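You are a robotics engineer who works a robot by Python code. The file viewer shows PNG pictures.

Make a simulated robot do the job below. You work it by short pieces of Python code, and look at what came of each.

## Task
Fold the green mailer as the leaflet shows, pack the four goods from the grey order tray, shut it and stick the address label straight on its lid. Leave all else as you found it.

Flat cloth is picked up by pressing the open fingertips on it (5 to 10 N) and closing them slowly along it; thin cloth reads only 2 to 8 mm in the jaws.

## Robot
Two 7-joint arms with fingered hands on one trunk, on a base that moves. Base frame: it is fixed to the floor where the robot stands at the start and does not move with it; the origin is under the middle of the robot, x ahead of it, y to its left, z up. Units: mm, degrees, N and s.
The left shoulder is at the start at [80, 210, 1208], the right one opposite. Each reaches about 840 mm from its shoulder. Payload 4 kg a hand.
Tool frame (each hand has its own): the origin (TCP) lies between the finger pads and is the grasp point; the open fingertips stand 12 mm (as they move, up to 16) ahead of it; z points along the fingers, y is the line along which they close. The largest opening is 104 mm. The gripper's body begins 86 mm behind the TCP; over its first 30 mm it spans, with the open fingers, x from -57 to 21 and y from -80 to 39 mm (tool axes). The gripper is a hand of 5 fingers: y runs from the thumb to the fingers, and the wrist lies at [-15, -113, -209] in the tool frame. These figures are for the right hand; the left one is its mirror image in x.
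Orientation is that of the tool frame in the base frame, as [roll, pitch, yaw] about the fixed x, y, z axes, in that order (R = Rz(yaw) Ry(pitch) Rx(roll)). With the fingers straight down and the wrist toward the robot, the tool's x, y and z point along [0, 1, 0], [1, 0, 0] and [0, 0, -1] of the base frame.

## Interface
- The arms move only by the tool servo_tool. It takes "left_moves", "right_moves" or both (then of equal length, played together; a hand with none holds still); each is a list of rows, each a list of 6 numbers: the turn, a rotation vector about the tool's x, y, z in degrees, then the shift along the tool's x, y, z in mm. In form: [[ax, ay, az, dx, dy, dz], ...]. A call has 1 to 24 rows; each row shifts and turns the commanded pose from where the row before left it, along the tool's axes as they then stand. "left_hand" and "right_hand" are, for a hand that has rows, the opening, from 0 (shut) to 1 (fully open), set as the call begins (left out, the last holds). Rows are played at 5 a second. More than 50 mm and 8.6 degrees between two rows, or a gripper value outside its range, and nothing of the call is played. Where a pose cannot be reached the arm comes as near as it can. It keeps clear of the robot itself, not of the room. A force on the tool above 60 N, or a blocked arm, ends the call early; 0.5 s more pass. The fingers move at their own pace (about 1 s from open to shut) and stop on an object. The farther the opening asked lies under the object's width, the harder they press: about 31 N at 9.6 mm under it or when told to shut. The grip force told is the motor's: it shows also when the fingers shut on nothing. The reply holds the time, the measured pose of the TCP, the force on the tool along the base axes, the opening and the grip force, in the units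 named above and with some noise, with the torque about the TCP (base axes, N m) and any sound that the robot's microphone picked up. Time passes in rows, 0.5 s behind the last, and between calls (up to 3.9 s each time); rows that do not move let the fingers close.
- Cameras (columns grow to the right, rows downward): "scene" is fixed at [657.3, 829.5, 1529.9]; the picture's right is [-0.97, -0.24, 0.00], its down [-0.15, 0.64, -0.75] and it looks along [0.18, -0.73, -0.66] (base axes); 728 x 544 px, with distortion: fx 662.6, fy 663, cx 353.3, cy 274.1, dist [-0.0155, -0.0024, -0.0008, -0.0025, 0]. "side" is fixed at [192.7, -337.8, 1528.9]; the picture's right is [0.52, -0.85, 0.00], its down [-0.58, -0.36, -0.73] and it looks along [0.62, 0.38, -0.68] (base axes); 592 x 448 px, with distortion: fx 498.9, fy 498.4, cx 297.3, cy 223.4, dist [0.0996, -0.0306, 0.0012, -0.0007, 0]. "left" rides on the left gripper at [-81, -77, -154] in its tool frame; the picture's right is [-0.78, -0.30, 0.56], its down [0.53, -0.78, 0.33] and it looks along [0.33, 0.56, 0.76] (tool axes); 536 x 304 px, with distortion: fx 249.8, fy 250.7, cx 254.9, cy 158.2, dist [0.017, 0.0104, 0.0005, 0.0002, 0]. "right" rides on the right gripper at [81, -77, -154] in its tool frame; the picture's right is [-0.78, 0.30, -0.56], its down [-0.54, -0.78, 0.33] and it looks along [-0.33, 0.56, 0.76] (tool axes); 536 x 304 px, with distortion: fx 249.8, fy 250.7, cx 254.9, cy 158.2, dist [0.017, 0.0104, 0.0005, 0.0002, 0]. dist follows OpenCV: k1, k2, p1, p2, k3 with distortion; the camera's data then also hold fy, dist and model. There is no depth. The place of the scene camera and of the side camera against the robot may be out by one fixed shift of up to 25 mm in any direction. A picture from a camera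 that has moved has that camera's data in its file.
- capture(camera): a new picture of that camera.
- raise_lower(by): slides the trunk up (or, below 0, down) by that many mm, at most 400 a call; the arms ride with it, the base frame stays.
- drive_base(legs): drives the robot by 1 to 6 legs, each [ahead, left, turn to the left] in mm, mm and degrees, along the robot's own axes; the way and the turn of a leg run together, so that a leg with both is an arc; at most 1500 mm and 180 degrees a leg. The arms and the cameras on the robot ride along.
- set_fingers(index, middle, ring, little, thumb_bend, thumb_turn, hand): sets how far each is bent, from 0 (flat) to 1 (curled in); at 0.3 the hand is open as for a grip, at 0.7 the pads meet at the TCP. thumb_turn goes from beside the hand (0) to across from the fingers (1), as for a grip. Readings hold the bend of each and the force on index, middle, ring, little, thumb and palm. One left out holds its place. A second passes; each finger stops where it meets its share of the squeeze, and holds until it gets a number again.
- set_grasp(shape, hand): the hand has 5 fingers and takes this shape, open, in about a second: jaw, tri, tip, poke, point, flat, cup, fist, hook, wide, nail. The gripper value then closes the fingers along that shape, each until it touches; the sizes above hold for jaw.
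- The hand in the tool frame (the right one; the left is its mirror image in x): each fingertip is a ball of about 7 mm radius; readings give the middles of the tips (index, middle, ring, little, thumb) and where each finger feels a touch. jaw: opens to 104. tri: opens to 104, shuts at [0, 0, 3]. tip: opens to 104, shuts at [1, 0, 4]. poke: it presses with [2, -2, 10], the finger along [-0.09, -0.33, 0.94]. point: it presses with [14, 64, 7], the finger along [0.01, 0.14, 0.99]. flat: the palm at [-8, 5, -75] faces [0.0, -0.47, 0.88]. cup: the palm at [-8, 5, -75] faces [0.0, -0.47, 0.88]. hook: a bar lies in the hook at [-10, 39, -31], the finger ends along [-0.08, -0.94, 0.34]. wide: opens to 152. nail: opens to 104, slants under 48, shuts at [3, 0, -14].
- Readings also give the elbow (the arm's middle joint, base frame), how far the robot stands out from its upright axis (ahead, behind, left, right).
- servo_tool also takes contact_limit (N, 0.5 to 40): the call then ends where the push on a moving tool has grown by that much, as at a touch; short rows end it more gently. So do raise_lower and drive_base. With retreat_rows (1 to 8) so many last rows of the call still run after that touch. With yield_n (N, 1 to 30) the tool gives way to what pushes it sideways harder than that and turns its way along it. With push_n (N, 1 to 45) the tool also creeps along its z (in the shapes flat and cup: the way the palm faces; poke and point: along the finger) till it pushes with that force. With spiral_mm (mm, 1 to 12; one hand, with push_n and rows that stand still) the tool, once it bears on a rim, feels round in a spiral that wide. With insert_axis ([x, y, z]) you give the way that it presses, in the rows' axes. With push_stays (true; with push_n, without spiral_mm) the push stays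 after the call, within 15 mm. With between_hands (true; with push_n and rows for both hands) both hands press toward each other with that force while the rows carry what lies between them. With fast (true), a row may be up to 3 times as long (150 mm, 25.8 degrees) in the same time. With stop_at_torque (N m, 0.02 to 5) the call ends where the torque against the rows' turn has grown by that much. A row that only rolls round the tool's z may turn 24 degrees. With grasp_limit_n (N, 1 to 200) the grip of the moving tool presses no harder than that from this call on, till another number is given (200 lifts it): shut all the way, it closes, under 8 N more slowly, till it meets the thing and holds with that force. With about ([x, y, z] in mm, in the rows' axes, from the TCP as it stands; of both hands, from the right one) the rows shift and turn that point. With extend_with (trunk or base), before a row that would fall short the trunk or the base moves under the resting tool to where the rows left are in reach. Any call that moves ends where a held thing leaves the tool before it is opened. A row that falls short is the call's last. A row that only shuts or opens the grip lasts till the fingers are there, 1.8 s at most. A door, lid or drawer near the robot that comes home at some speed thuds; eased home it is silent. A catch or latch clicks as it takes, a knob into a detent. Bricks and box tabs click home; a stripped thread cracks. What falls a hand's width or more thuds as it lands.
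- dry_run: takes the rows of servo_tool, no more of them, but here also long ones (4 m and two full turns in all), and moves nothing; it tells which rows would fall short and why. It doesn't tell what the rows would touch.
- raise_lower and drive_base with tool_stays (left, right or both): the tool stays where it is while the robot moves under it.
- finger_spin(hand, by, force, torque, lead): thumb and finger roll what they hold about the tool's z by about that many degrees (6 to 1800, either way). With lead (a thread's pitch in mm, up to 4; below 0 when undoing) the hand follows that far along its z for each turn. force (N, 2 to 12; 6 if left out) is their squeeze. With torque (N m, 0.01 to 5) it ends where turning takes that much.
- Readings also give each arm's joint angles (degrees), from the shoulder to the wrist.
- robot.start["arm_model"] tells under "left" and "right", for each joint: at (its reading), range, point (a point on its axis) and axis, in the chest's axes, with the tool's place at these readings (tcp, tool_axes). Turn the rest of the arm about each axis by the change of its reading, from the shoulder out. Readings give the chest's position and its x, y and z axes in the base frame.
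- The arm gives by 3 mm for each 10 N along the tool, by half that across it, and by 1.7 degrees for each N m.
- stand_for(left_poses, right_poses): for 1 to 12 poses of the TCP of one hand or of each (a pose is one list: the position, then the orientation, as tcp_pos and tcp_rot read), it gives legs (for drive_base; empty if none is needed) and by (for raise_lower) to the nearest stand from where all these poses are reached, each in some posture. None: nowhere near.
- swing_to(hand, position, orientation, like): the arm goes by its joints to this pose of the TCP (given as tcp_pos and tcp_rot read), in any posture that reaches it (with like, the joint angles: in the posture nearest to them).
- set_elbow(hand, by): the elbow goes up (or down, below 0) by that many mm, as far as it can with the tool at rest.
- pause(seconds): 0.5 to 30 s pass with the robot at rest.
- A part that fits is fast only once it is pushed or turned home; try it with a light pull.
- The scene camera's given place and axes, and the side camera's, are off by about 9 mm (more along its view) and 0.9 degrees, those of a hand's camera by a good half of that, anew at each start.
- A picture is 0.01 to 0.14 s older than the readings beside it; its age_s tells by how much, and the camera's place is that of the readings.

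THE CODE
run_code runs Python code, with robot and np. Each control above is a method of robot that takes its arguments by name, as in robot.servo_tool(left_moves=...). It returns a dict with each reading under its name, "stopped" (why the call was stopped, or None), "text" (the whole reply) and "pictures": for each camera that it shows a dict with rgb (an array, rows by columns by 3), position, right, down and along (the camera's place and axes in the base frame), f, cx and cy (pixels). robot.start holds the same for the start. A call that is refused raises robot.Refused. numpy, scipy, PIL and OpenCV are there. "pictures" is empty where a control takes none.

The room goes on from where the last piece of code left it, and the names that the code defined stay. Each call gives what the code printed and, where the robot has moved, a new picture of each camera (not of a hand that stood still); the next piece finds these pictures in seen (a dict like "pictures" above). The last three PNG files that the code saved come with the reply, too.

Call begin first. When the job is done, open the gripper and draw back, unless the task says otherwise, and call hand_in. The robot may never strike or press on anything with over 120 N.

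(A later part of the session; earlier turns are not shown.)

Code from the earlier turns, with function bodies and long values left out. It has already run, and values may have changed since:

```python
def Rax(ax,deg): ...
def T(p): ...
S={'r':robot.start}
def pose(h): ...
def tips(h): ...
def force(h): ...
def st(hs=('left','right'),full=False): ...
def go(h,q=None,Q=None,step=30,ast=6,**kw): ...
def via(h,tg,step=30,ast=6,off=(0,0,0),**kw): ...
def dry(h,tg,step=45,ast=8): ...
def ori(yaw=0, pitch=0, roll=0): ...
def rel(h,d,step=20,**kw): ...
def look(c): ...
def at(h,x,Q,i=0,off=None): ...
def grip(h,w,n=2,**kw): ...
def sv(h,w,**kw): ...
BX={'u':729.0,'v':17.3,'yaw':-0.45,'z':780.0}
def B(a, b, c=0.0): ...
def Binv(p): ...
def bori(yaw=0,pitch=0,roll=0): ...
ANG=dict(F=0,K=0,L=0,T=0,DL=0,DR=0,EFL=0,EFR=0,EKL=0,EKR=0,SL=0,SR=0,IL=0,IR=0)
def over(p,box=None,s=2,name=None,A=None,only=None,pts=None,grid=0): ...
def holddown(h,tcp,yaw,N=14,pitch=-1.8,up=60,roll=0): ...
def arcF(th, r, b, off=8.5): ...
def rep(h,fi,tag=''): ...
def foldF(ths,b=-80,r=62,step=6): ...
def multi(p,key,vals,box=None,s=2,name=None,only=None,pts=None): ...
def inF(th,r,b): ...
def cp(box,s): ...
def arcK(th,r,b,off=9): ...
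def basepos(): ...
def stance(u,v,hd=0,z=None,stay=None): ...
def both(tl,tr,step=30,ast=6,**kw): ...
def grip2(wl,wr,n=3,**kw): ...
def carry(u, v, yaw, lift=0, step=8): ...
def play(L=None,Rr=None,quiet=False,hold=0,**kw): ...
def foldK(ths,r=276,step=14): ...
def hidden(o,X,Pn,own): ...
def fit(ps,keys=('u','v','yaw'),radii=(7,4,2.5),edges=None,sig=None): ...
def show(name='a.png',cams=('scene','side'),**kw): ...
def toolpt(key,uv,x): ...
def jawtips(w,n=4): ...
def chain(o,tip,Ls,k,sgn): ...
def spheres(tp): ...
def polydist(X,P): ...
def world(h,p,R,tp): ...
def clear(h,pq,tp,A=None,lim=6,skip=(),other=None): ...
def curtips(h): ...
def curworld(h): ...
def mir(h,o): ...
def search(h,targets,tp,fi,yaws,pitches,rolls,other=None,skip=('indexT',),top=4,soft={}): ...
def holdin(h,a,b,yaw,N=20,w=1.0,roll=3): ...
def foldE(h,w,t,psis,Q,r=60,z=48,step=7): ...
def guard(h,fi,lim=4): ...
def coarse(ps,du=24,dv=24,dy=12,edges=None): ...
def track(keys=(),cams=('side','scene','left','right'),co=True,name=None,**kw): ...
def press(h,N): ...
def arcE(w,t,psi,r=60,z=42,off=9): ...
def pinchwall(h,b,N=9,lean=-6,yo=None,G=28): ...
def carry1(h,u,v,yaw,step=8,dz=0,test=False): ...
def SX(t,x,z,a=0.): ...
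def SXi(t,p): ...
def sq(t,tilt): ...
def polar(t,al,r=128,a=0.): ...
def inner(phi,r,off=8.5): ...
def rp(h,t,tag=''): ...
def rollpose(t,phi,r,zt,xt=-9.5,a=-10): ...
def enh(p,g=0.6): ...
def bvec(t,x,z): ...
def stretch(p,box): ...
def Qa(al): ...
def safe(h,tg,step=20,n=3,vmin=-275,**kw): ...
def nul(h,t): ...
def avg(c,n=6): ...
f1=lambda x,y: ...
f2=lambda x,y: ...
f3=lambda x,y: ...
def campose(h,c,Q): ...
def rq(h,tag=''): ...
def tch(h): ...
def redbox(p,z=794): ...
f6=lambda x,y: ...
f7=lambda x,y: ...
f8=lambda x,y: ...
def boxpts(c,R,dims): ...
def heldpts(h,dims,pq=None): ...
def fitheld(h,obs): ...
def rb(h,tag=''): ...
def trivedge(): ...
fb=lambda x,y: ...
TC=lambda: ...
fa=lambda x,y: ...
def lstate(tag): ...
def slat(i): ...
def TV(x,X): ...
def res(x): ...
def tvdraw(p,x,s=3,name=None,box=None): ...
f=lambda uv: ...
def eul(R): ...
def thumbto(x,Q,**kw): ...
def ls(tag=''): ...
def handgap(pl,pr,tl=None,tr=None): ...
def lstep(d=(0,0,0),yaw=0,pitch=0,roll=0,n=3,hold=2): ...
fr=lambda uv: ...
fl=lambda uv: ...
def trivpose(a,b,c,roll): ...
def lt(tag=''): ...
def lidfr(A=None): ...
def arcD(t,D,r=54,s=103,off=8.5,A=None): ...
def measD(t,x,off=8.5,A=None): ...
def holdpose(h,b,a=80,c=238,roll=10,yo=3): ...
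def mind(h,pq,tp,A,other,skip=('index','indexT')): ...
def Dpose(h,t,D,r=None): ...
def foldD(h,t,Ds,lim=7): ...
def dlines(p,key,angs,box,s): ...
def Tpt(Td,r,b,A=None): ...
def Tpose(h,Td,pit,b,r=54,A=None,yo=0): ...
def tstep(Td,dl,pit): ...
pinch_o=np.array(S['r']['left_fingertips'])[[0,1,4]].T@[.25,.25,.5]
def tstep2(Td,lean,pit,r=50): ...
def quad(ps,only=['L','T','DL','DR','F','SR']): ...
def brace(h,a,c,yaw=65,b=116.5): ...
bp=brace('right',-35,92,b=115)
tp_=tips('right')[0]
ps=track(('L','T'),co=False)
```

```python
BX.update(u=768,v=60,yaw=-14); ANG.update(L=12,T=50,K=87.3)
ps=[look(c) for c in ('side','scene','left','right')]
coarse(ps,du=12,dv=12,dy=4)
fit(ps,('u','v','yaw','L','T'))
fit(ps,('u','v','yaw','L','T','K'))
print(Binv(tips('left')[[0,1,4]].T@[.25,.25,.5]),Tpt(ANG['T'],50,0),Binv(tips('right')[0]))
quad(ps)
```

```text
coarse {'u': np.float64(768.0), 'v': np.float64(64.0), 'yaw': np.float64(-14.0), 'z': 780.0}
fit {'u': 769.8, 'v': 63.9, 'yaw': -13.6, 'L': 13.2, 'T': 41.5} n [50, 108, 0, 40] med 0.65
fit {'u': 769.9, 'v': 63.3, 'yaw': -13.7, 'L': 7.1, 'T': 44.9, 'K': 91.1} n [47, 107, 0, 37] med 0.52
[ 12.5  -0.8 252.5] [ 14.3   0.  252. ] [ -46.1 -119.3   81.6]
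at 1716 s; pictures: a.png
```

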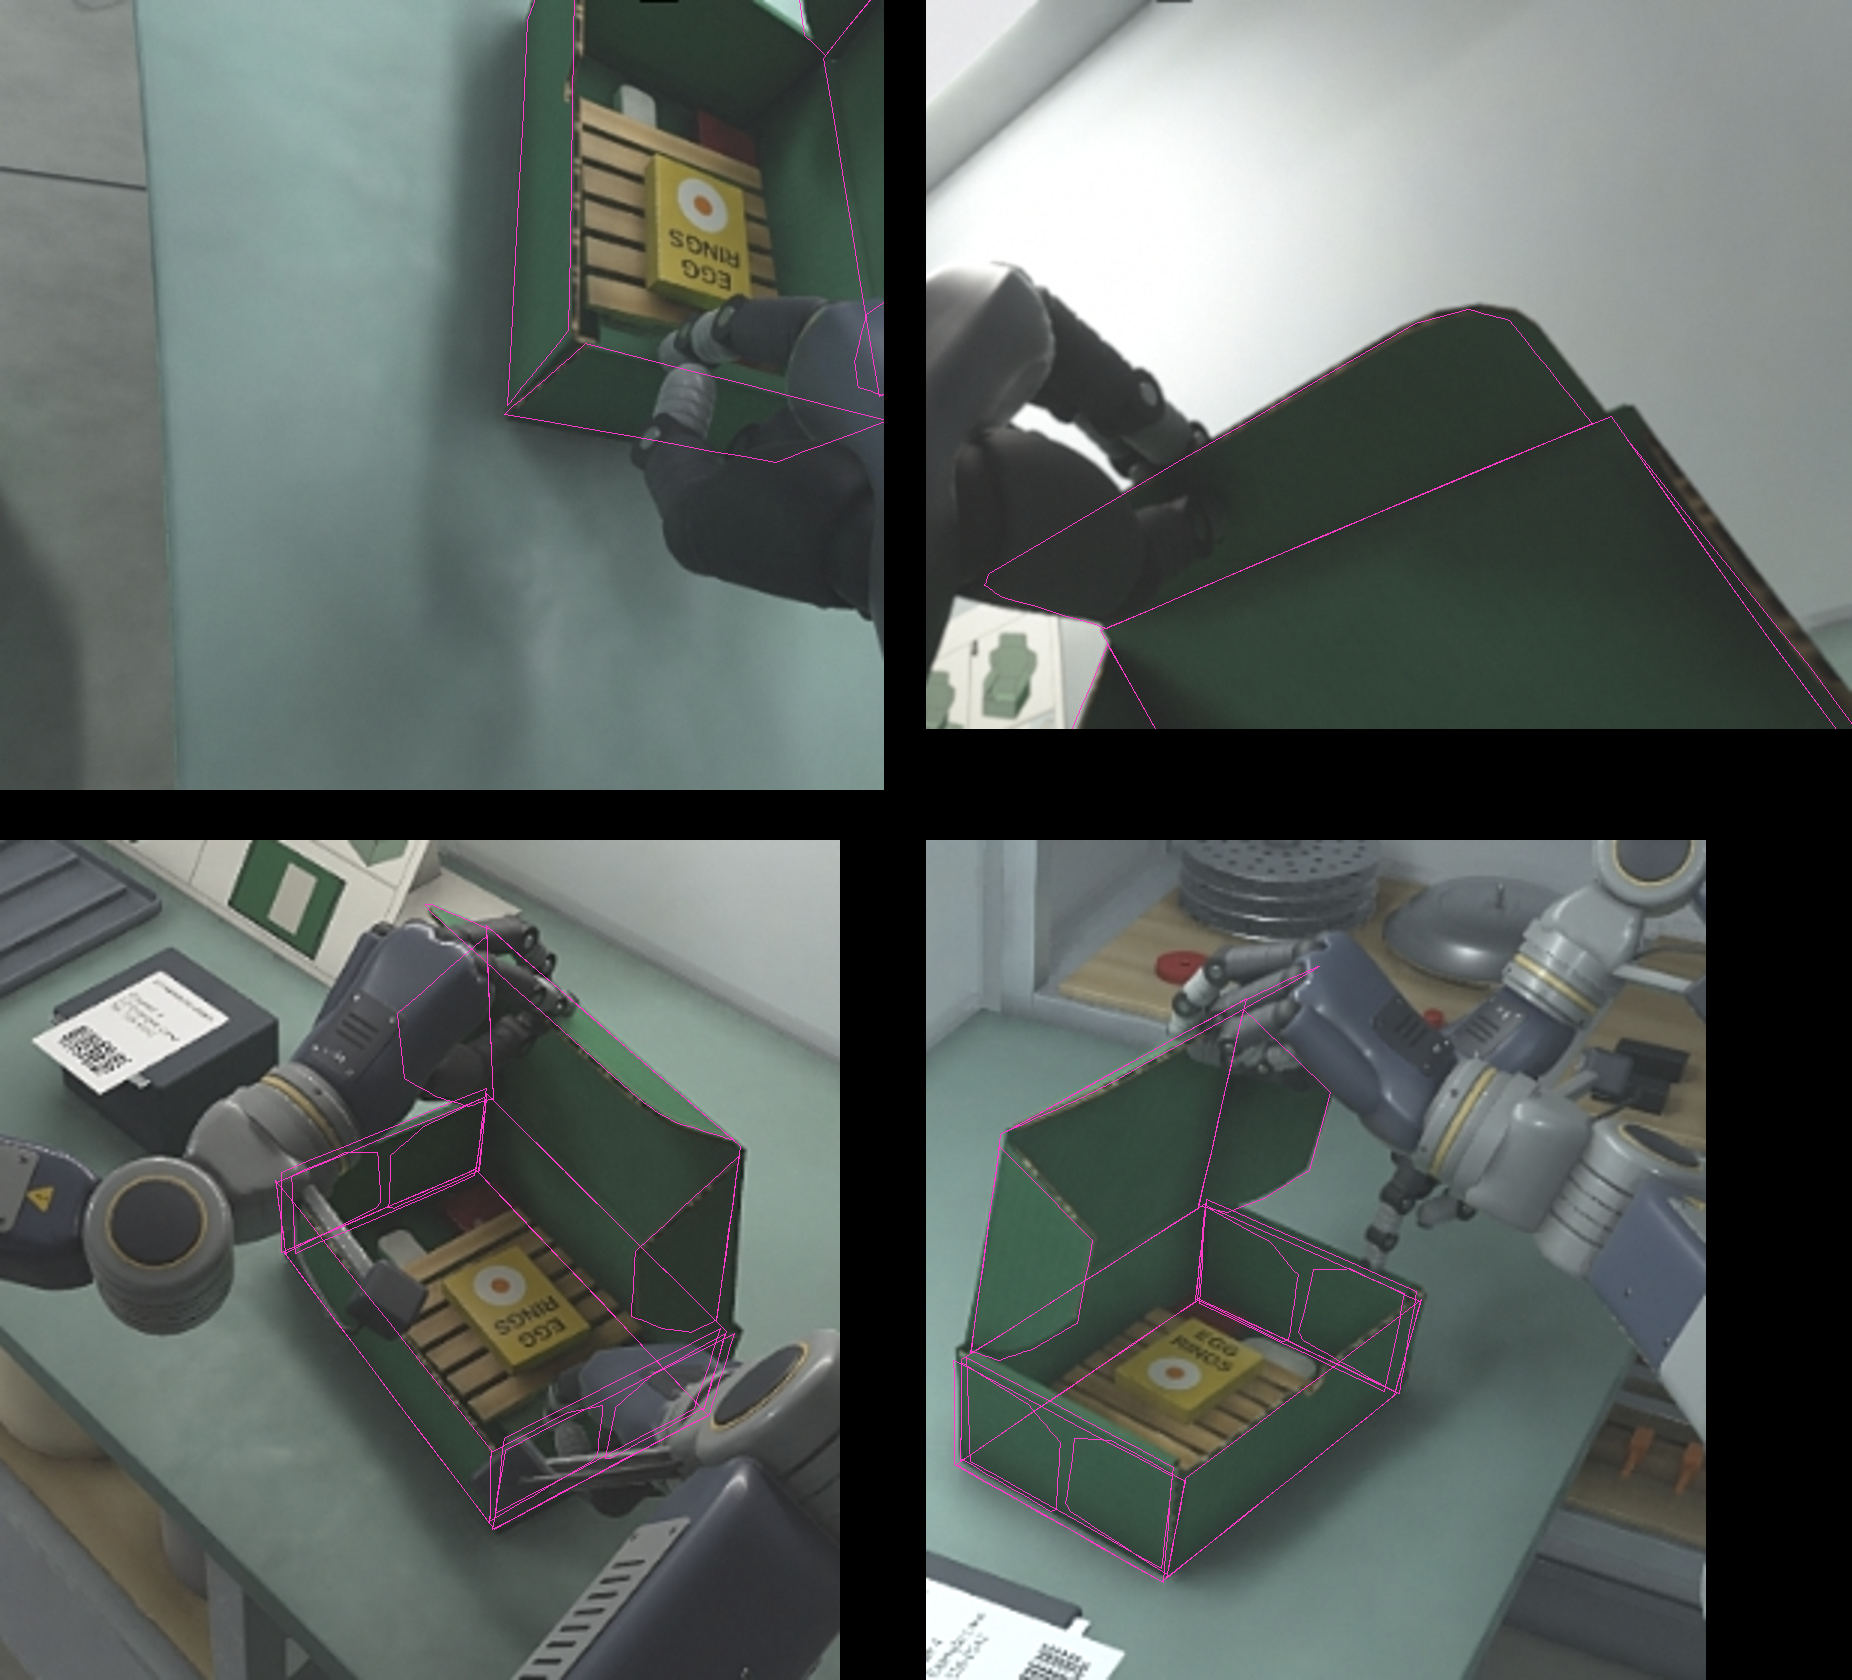

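```python
ANG.update(K=89,L=10,T=43)
b_ref=Binv(tips('left')[[0,1,4]].T@[.25,.25,.5])[1]; R_ref=pose('left')[1]; pit_ref=-68
def tp2_(Td,lean,pit,r=50):
    A={'L':90-ANG['K']+lean,'T':Td}; Q=Rax(Rax('z',BX['yaw'])@[0,1,0],pit-pit_ref)@R_ref
    return (B(*Tpt(Td,r,b_ref,A))-Q@pinch_o,Q),A
seq=[(55,3,-72),(70,-2,-77),(85,-5,-82),(100,-6,-88)]
tg=[tp2_(*x)[0] for x in seq]
dr=dry('left',tg).split('\n')[0]; print(dr)
for x in seq: print(clear('left',tp2_(*x)[0],curtips('left'),A=tp2_(*x)[1],lim=14,skip=('index','indexT','middle','middleT','thumb','thumbT'),other=curworld('right')))
if 'every' in dr:
    via('left',tg,step=7,ast=3,hold=1); ANG.update(tp2_(*seq[-1])[1])
    print('F',force('left'),S['r']['left_torque'],S['r']['left_finger forces'],force('right'))
    ps=[look(c) for c in ('side','scene','left','right')]
    BX['u']+=6; ANG['L']+=3
    coarse(ps,du=12,dv=8,dy=3); fit(ps,('u','v','yaw','L','T')); quad(ps)
```

```text
every row is in reach
{}
{}
{}
{}
F [-1.1  1.8  4.8] [0.0, -0.1, -0.04] [14.0, 9.9, 0.0, 0.0, 18.3, 0.0] [ 0.9  0.  14.1]
coarse {'u': np.float64(771.9017256609256), 'v': np.float64(59.30340127248178), 'yaw': np.float64(-13.692208431951713), 'z': 780.0}
fit {'u': 770.0, 'v': 61.0, 'yaw': -13.7, 'L': -4.7, 'T': 101.0} n [62, 106, 0, 45] med 0.48
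at 1719 s; pictures: scene, left, side, a.png
```

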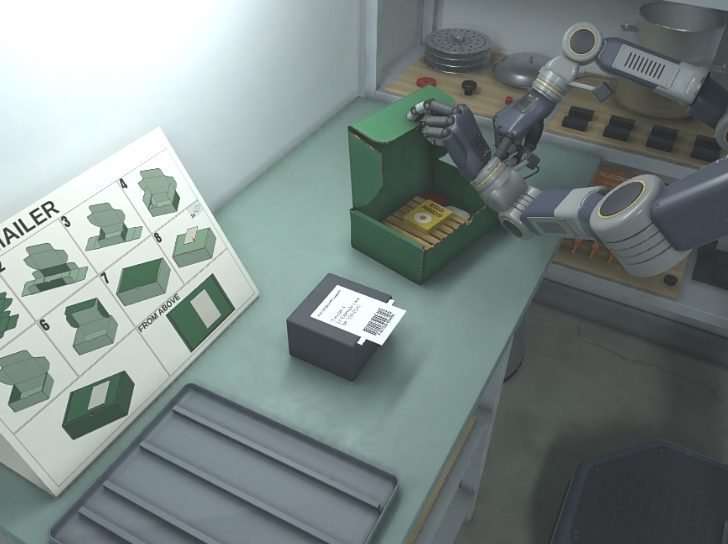

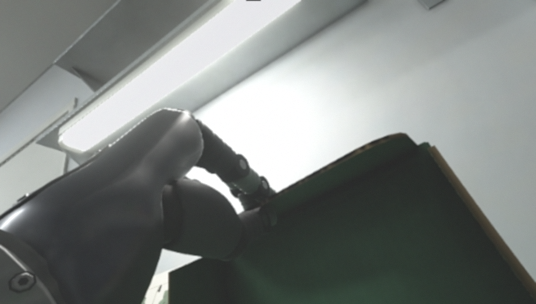

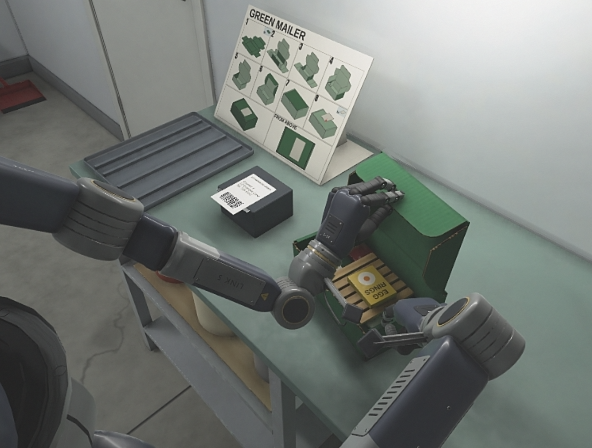

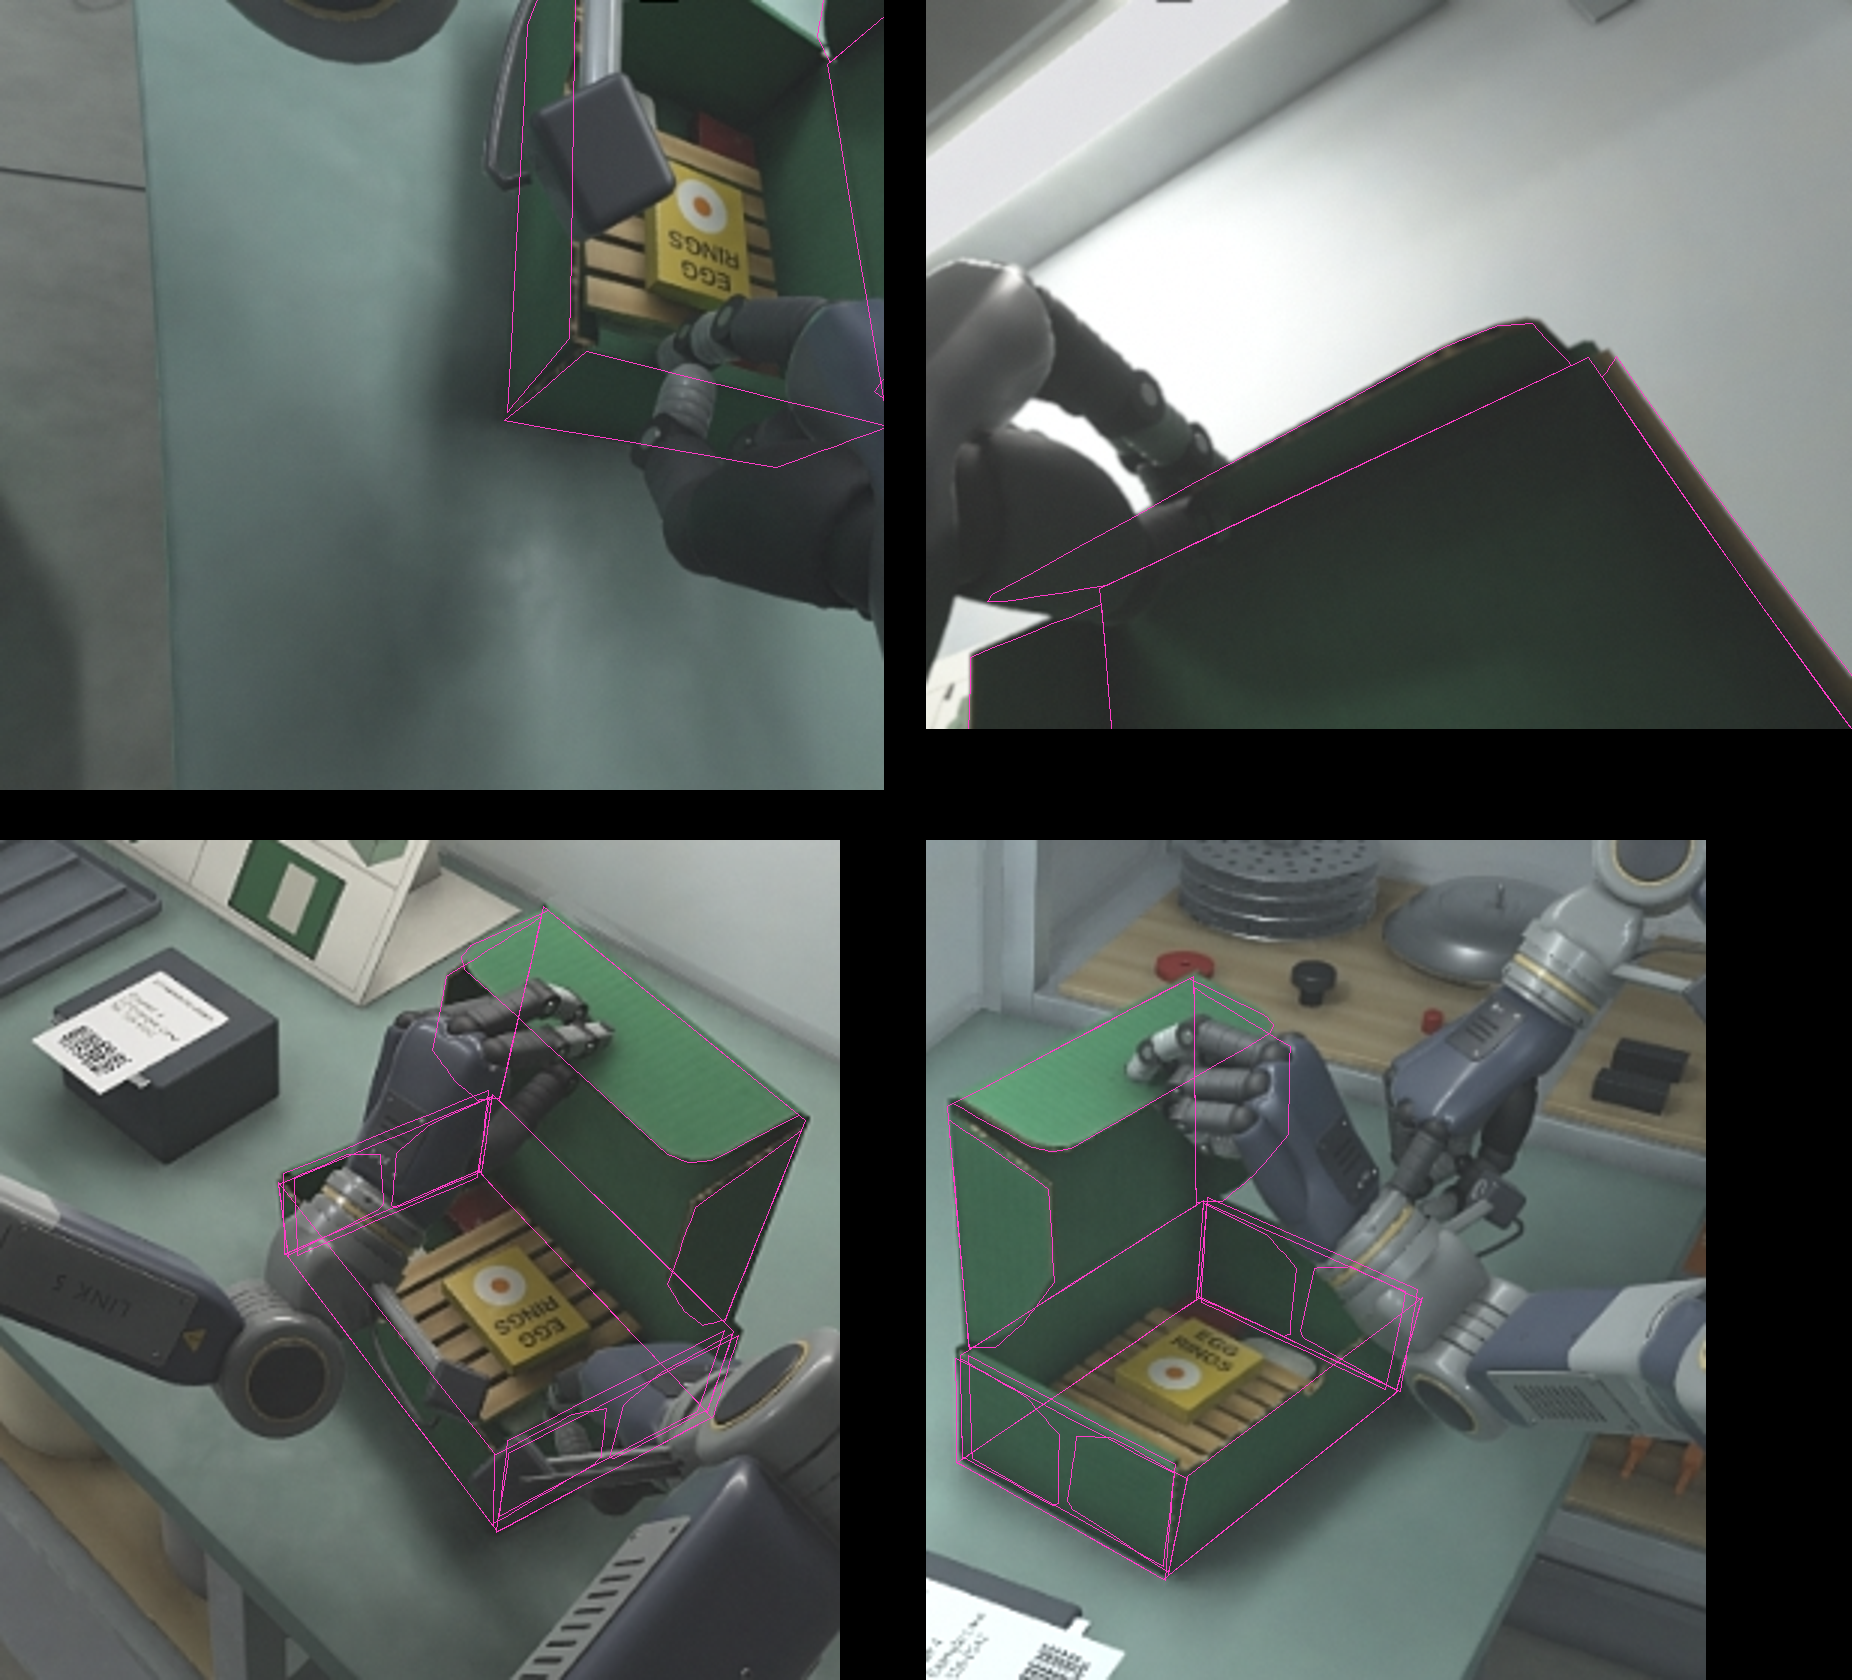

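```python
via('left',[tp2_(*x)[0] for x in [(85,-3,-80),(66,1,-68)]],step=7,ast=3,hold=2)
print('F',force('left'),S['r']['left_torque'])
grip('left',0.45,4); st(('left',))
p,R=pose('left')
via('left',[(p-R[:,2]*45,R)],step=12)
via('left',[(B(-130,130,270),bori(-25,-35,0))],step=22,hold=1)
rel('right',(0,0,25),step=6)
p,R=pose('right'); via('right',[(B(-110,-200,220),bori(45,-15,0))],step=22,hold=1)
ANG.update(L=5,T=62)
ps=track(('L','T'),co=False); fit(ps,('u','v','yaw','L','T','K','F','DL','DR')); quad(ps)
```

```text
F [-0.2  3.   1.4] [-0.04, -0.01, -0.02]
L p [ 795.5   50.8 1021.1] rot [ -6.3 -67.4   2.9] F [ 1.  -0.3 -0.3] w 46.9 ff [0.1, 0.0, 0.1, 0.0, 0.0, 0.0]
fit {'u': 767.9, 'v': 60.9, 'yaw': -14.8, 'L': 6.0, 'T': 63.6} n [82, 116, 101, 103] med 0.56
fit {'u': 764.4, 'v': 61.3, 'yaw': -14.8, 'L': 11.9, 'T': 63.0, 'K': 83.9, 'F': 87.2, 'DL': 97.7, 'DR': 86.3} n [84, 130, 99, 107] med 0.54
at 1732 s; pictures: scene, right, left, side, a.png
```

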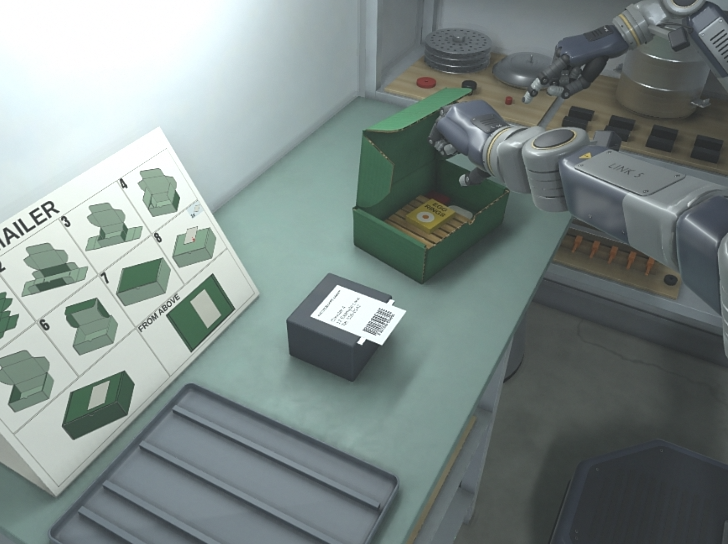

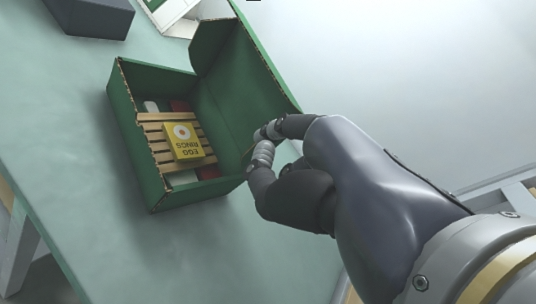

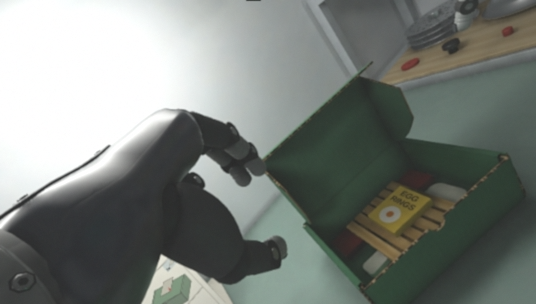

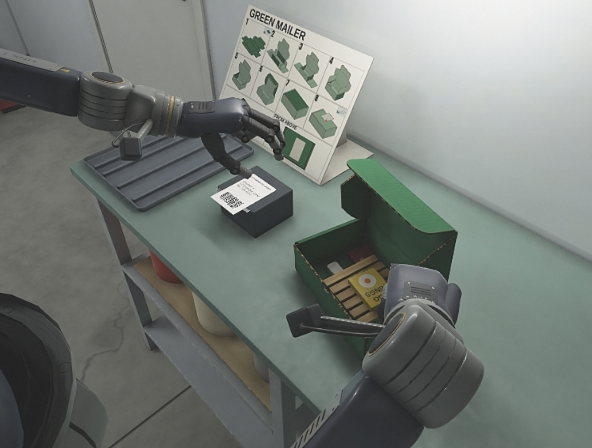

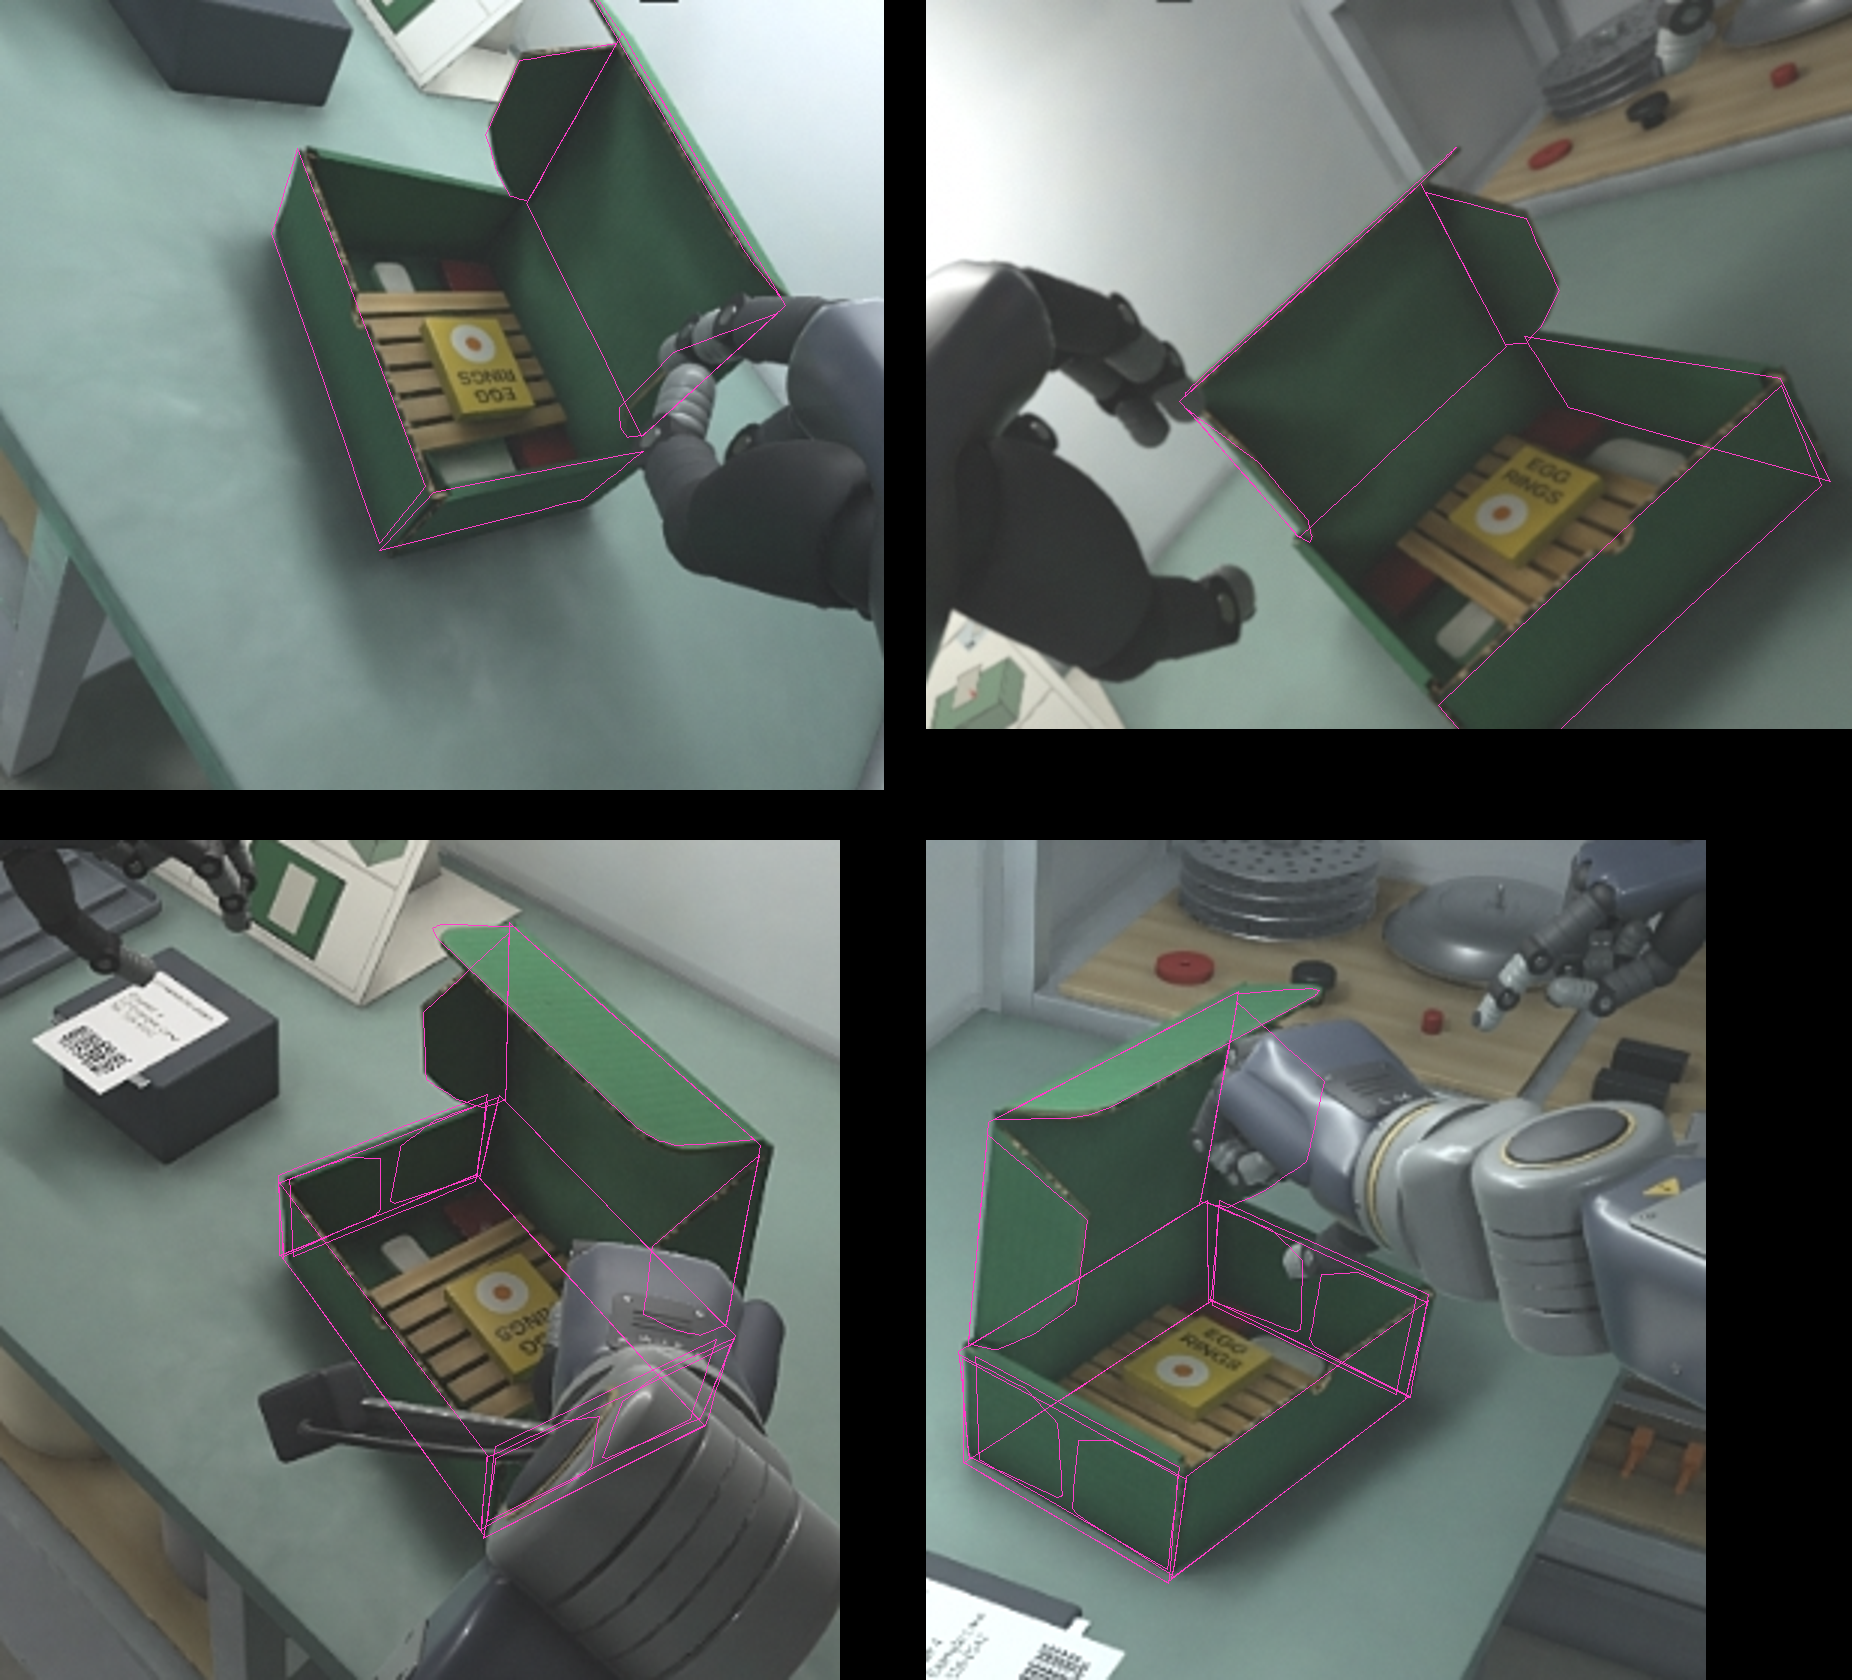

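```python
BX.update(u=767,v=61,yaw=-14.8); ANG.update(K=86.5,L=9,F=85.5,DL=94,DR=88,T=63)
via('right',[((520,-170,1000),ori(30,-15,0))],step=25)
Q=bori(-8,0,-20)
print(clear('left',(B(-82,25,56),Q),jawtips(0.45),lim=10,other=curworld('right')))
via('left',[(B(-95,60,190),Q)],step=22)
pinchwall('left',25,N=0,yo=-8,G=24)
print([Binv(t) for t in tips('left')[[0,4]]])
print(carry1('left',705,70,-42,test=True).split('\n')[0])
```

```text
{}
L p [696.2 107.2 836.3] rot [-19.9   0.2 -22.9] F [-0.3 -0.2  0. ] w 0.0 ff [15.7, 5.1, 2.1, 0.1, 23.0, 0.0]
[array([-77.5,  18.8,  53.9]), array([-88.5,  25.1,  54.1])]
every row is in reach
at 1744 s; pictures: scene, right, left, side
```

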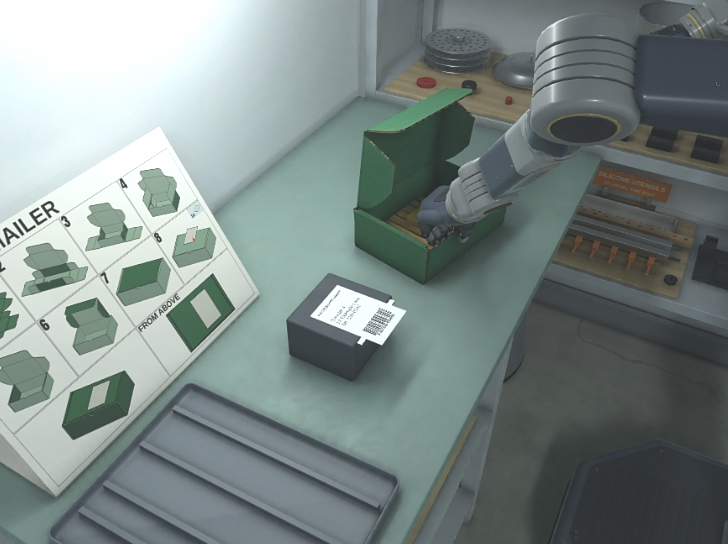

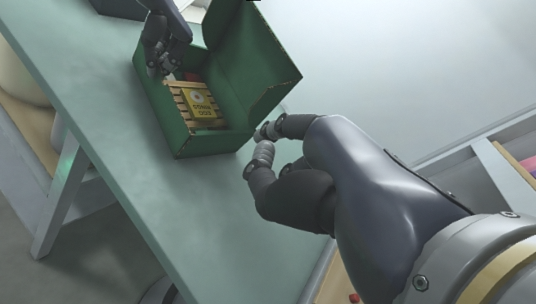

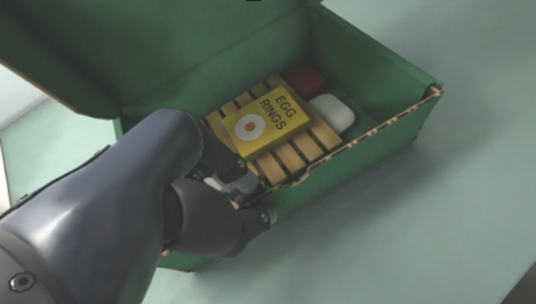

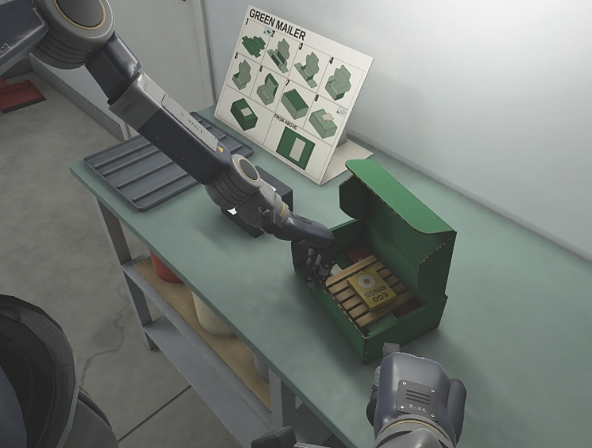

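```python
import inspect,glob,os
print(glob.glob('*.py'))
print(pose('left'),pose('right'))
print(BX,ANG)
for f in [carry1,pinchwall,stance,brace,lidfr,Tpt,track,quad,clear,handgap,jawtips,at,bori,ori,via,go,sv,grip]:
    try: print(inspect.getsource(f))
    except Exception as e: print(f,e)
```

```text
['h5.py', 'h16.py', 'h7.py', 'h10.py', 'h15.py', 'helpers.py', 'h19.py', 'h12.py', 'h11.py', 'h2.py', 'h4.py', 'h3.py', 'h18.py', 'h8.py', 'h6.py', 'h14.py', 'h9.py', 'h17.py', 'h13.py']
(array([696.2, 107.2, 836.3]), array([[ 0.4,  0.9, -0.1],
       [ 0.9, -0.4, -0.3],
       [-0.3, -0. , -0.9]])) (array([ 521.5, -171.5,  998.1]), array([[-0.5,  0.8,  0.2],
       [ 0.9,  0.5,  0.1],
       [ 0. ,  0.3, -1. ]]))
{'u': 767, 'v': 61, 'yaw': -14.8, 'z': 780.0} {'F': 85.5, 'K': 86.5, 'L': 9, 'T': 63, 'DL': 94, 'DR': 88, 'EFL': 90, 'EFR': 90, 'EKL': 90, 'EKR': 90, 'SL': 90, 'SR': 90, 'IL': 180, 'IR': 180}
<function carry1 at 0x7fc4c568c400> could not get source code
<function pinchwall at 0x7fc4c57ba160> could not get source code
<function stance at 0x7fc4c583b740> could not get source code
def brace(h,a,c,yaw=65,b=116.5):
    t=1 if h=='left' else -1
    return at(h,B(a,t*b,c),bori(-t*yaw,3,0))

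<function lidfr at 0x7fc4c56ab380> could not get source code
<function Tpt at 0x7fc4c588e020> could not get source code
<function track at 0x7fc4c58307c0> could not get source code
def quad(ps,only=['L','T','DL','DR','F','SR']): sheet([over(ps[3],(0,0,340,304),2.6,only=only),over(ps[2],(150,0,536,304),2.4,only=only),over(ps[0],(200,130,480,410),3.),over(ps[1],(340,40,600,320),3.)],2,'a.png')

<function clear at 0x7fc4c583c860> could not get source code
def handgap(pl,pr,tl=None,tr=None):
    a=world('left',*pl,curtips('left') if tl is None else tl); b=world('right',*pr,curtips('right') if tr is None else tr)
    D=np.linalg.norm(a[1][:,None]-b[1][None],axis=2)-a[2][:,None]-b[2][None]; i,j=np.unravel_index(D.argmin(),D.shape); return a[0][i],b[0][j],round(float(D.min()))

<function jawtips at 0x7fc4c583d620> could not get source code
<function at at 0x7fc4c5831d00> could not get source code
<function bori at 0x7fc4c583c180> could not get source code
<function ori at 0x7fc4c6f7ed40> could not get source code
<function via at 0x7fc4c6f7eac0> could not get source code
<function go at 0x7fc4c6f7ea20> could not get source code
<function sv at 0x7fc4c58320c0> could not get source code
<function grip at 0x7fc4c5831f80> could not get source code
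at 1744 s; pictures: none, as the robot has not moved
```

```python
carry1('left',705,70,-42,step=6)
st('left')
grip('left',0.45,4)
st('left')
rel('left',(0,0,70),step=15)
ps=track(('K','L','T','DL','DR','F'),co=True)
quad(ps)
print(BX,ANG)
```

```text
L p [662.8 142.1 837.2] rot [-19.9   0.2 -49.7] F [ 0.6 -0.7 -1.8] w 0.0 ff [19.1, 3.9, 0.5, 0.1, 22.7, 0.0]
L p [662.4 141.9 837.5] rot [-19.9   0.3 -49.8] F [ 0.2 -0.8  0.2] w 46.2 ff [0.0, 0.1, 0.0, 0.0, 0.1, 0.0]
coarse {'u': np.float64(709.0), 'v': np.float64(74.0), 'yaw': np.float64(-35.0), 'z': 780.0}
fit {'u': 709.7, 'v': 72.6, 'yaw': -35.0, 'K': 86.4, 'L': 9.9, 'T': 63.3, 'DL': 91.5, 'DR': 90.6, 'F': 85.9} n [68, 111, 64, 81] med 0.54
{'u': 709.6658334477595, 'v': 72.56221431068366, 'yaw': -34.95803759350542, 'z': 780.0} {'F': 85.92566649398191, 'K': 86.38115712819717, 'L': 9.870642525508288, 'T': 63.26357285050085, 'DL': 91.469847530587, 'DR': 90.64703062399371, 'EFL': 90, 'EFR': 90, 'EKL': 90, 'EKR': 90, 'SL': 90, 'SR': 90, 'IL': 180, 'IR': 180}
at 1751 s; pictures: scene, left, side, a.png
```

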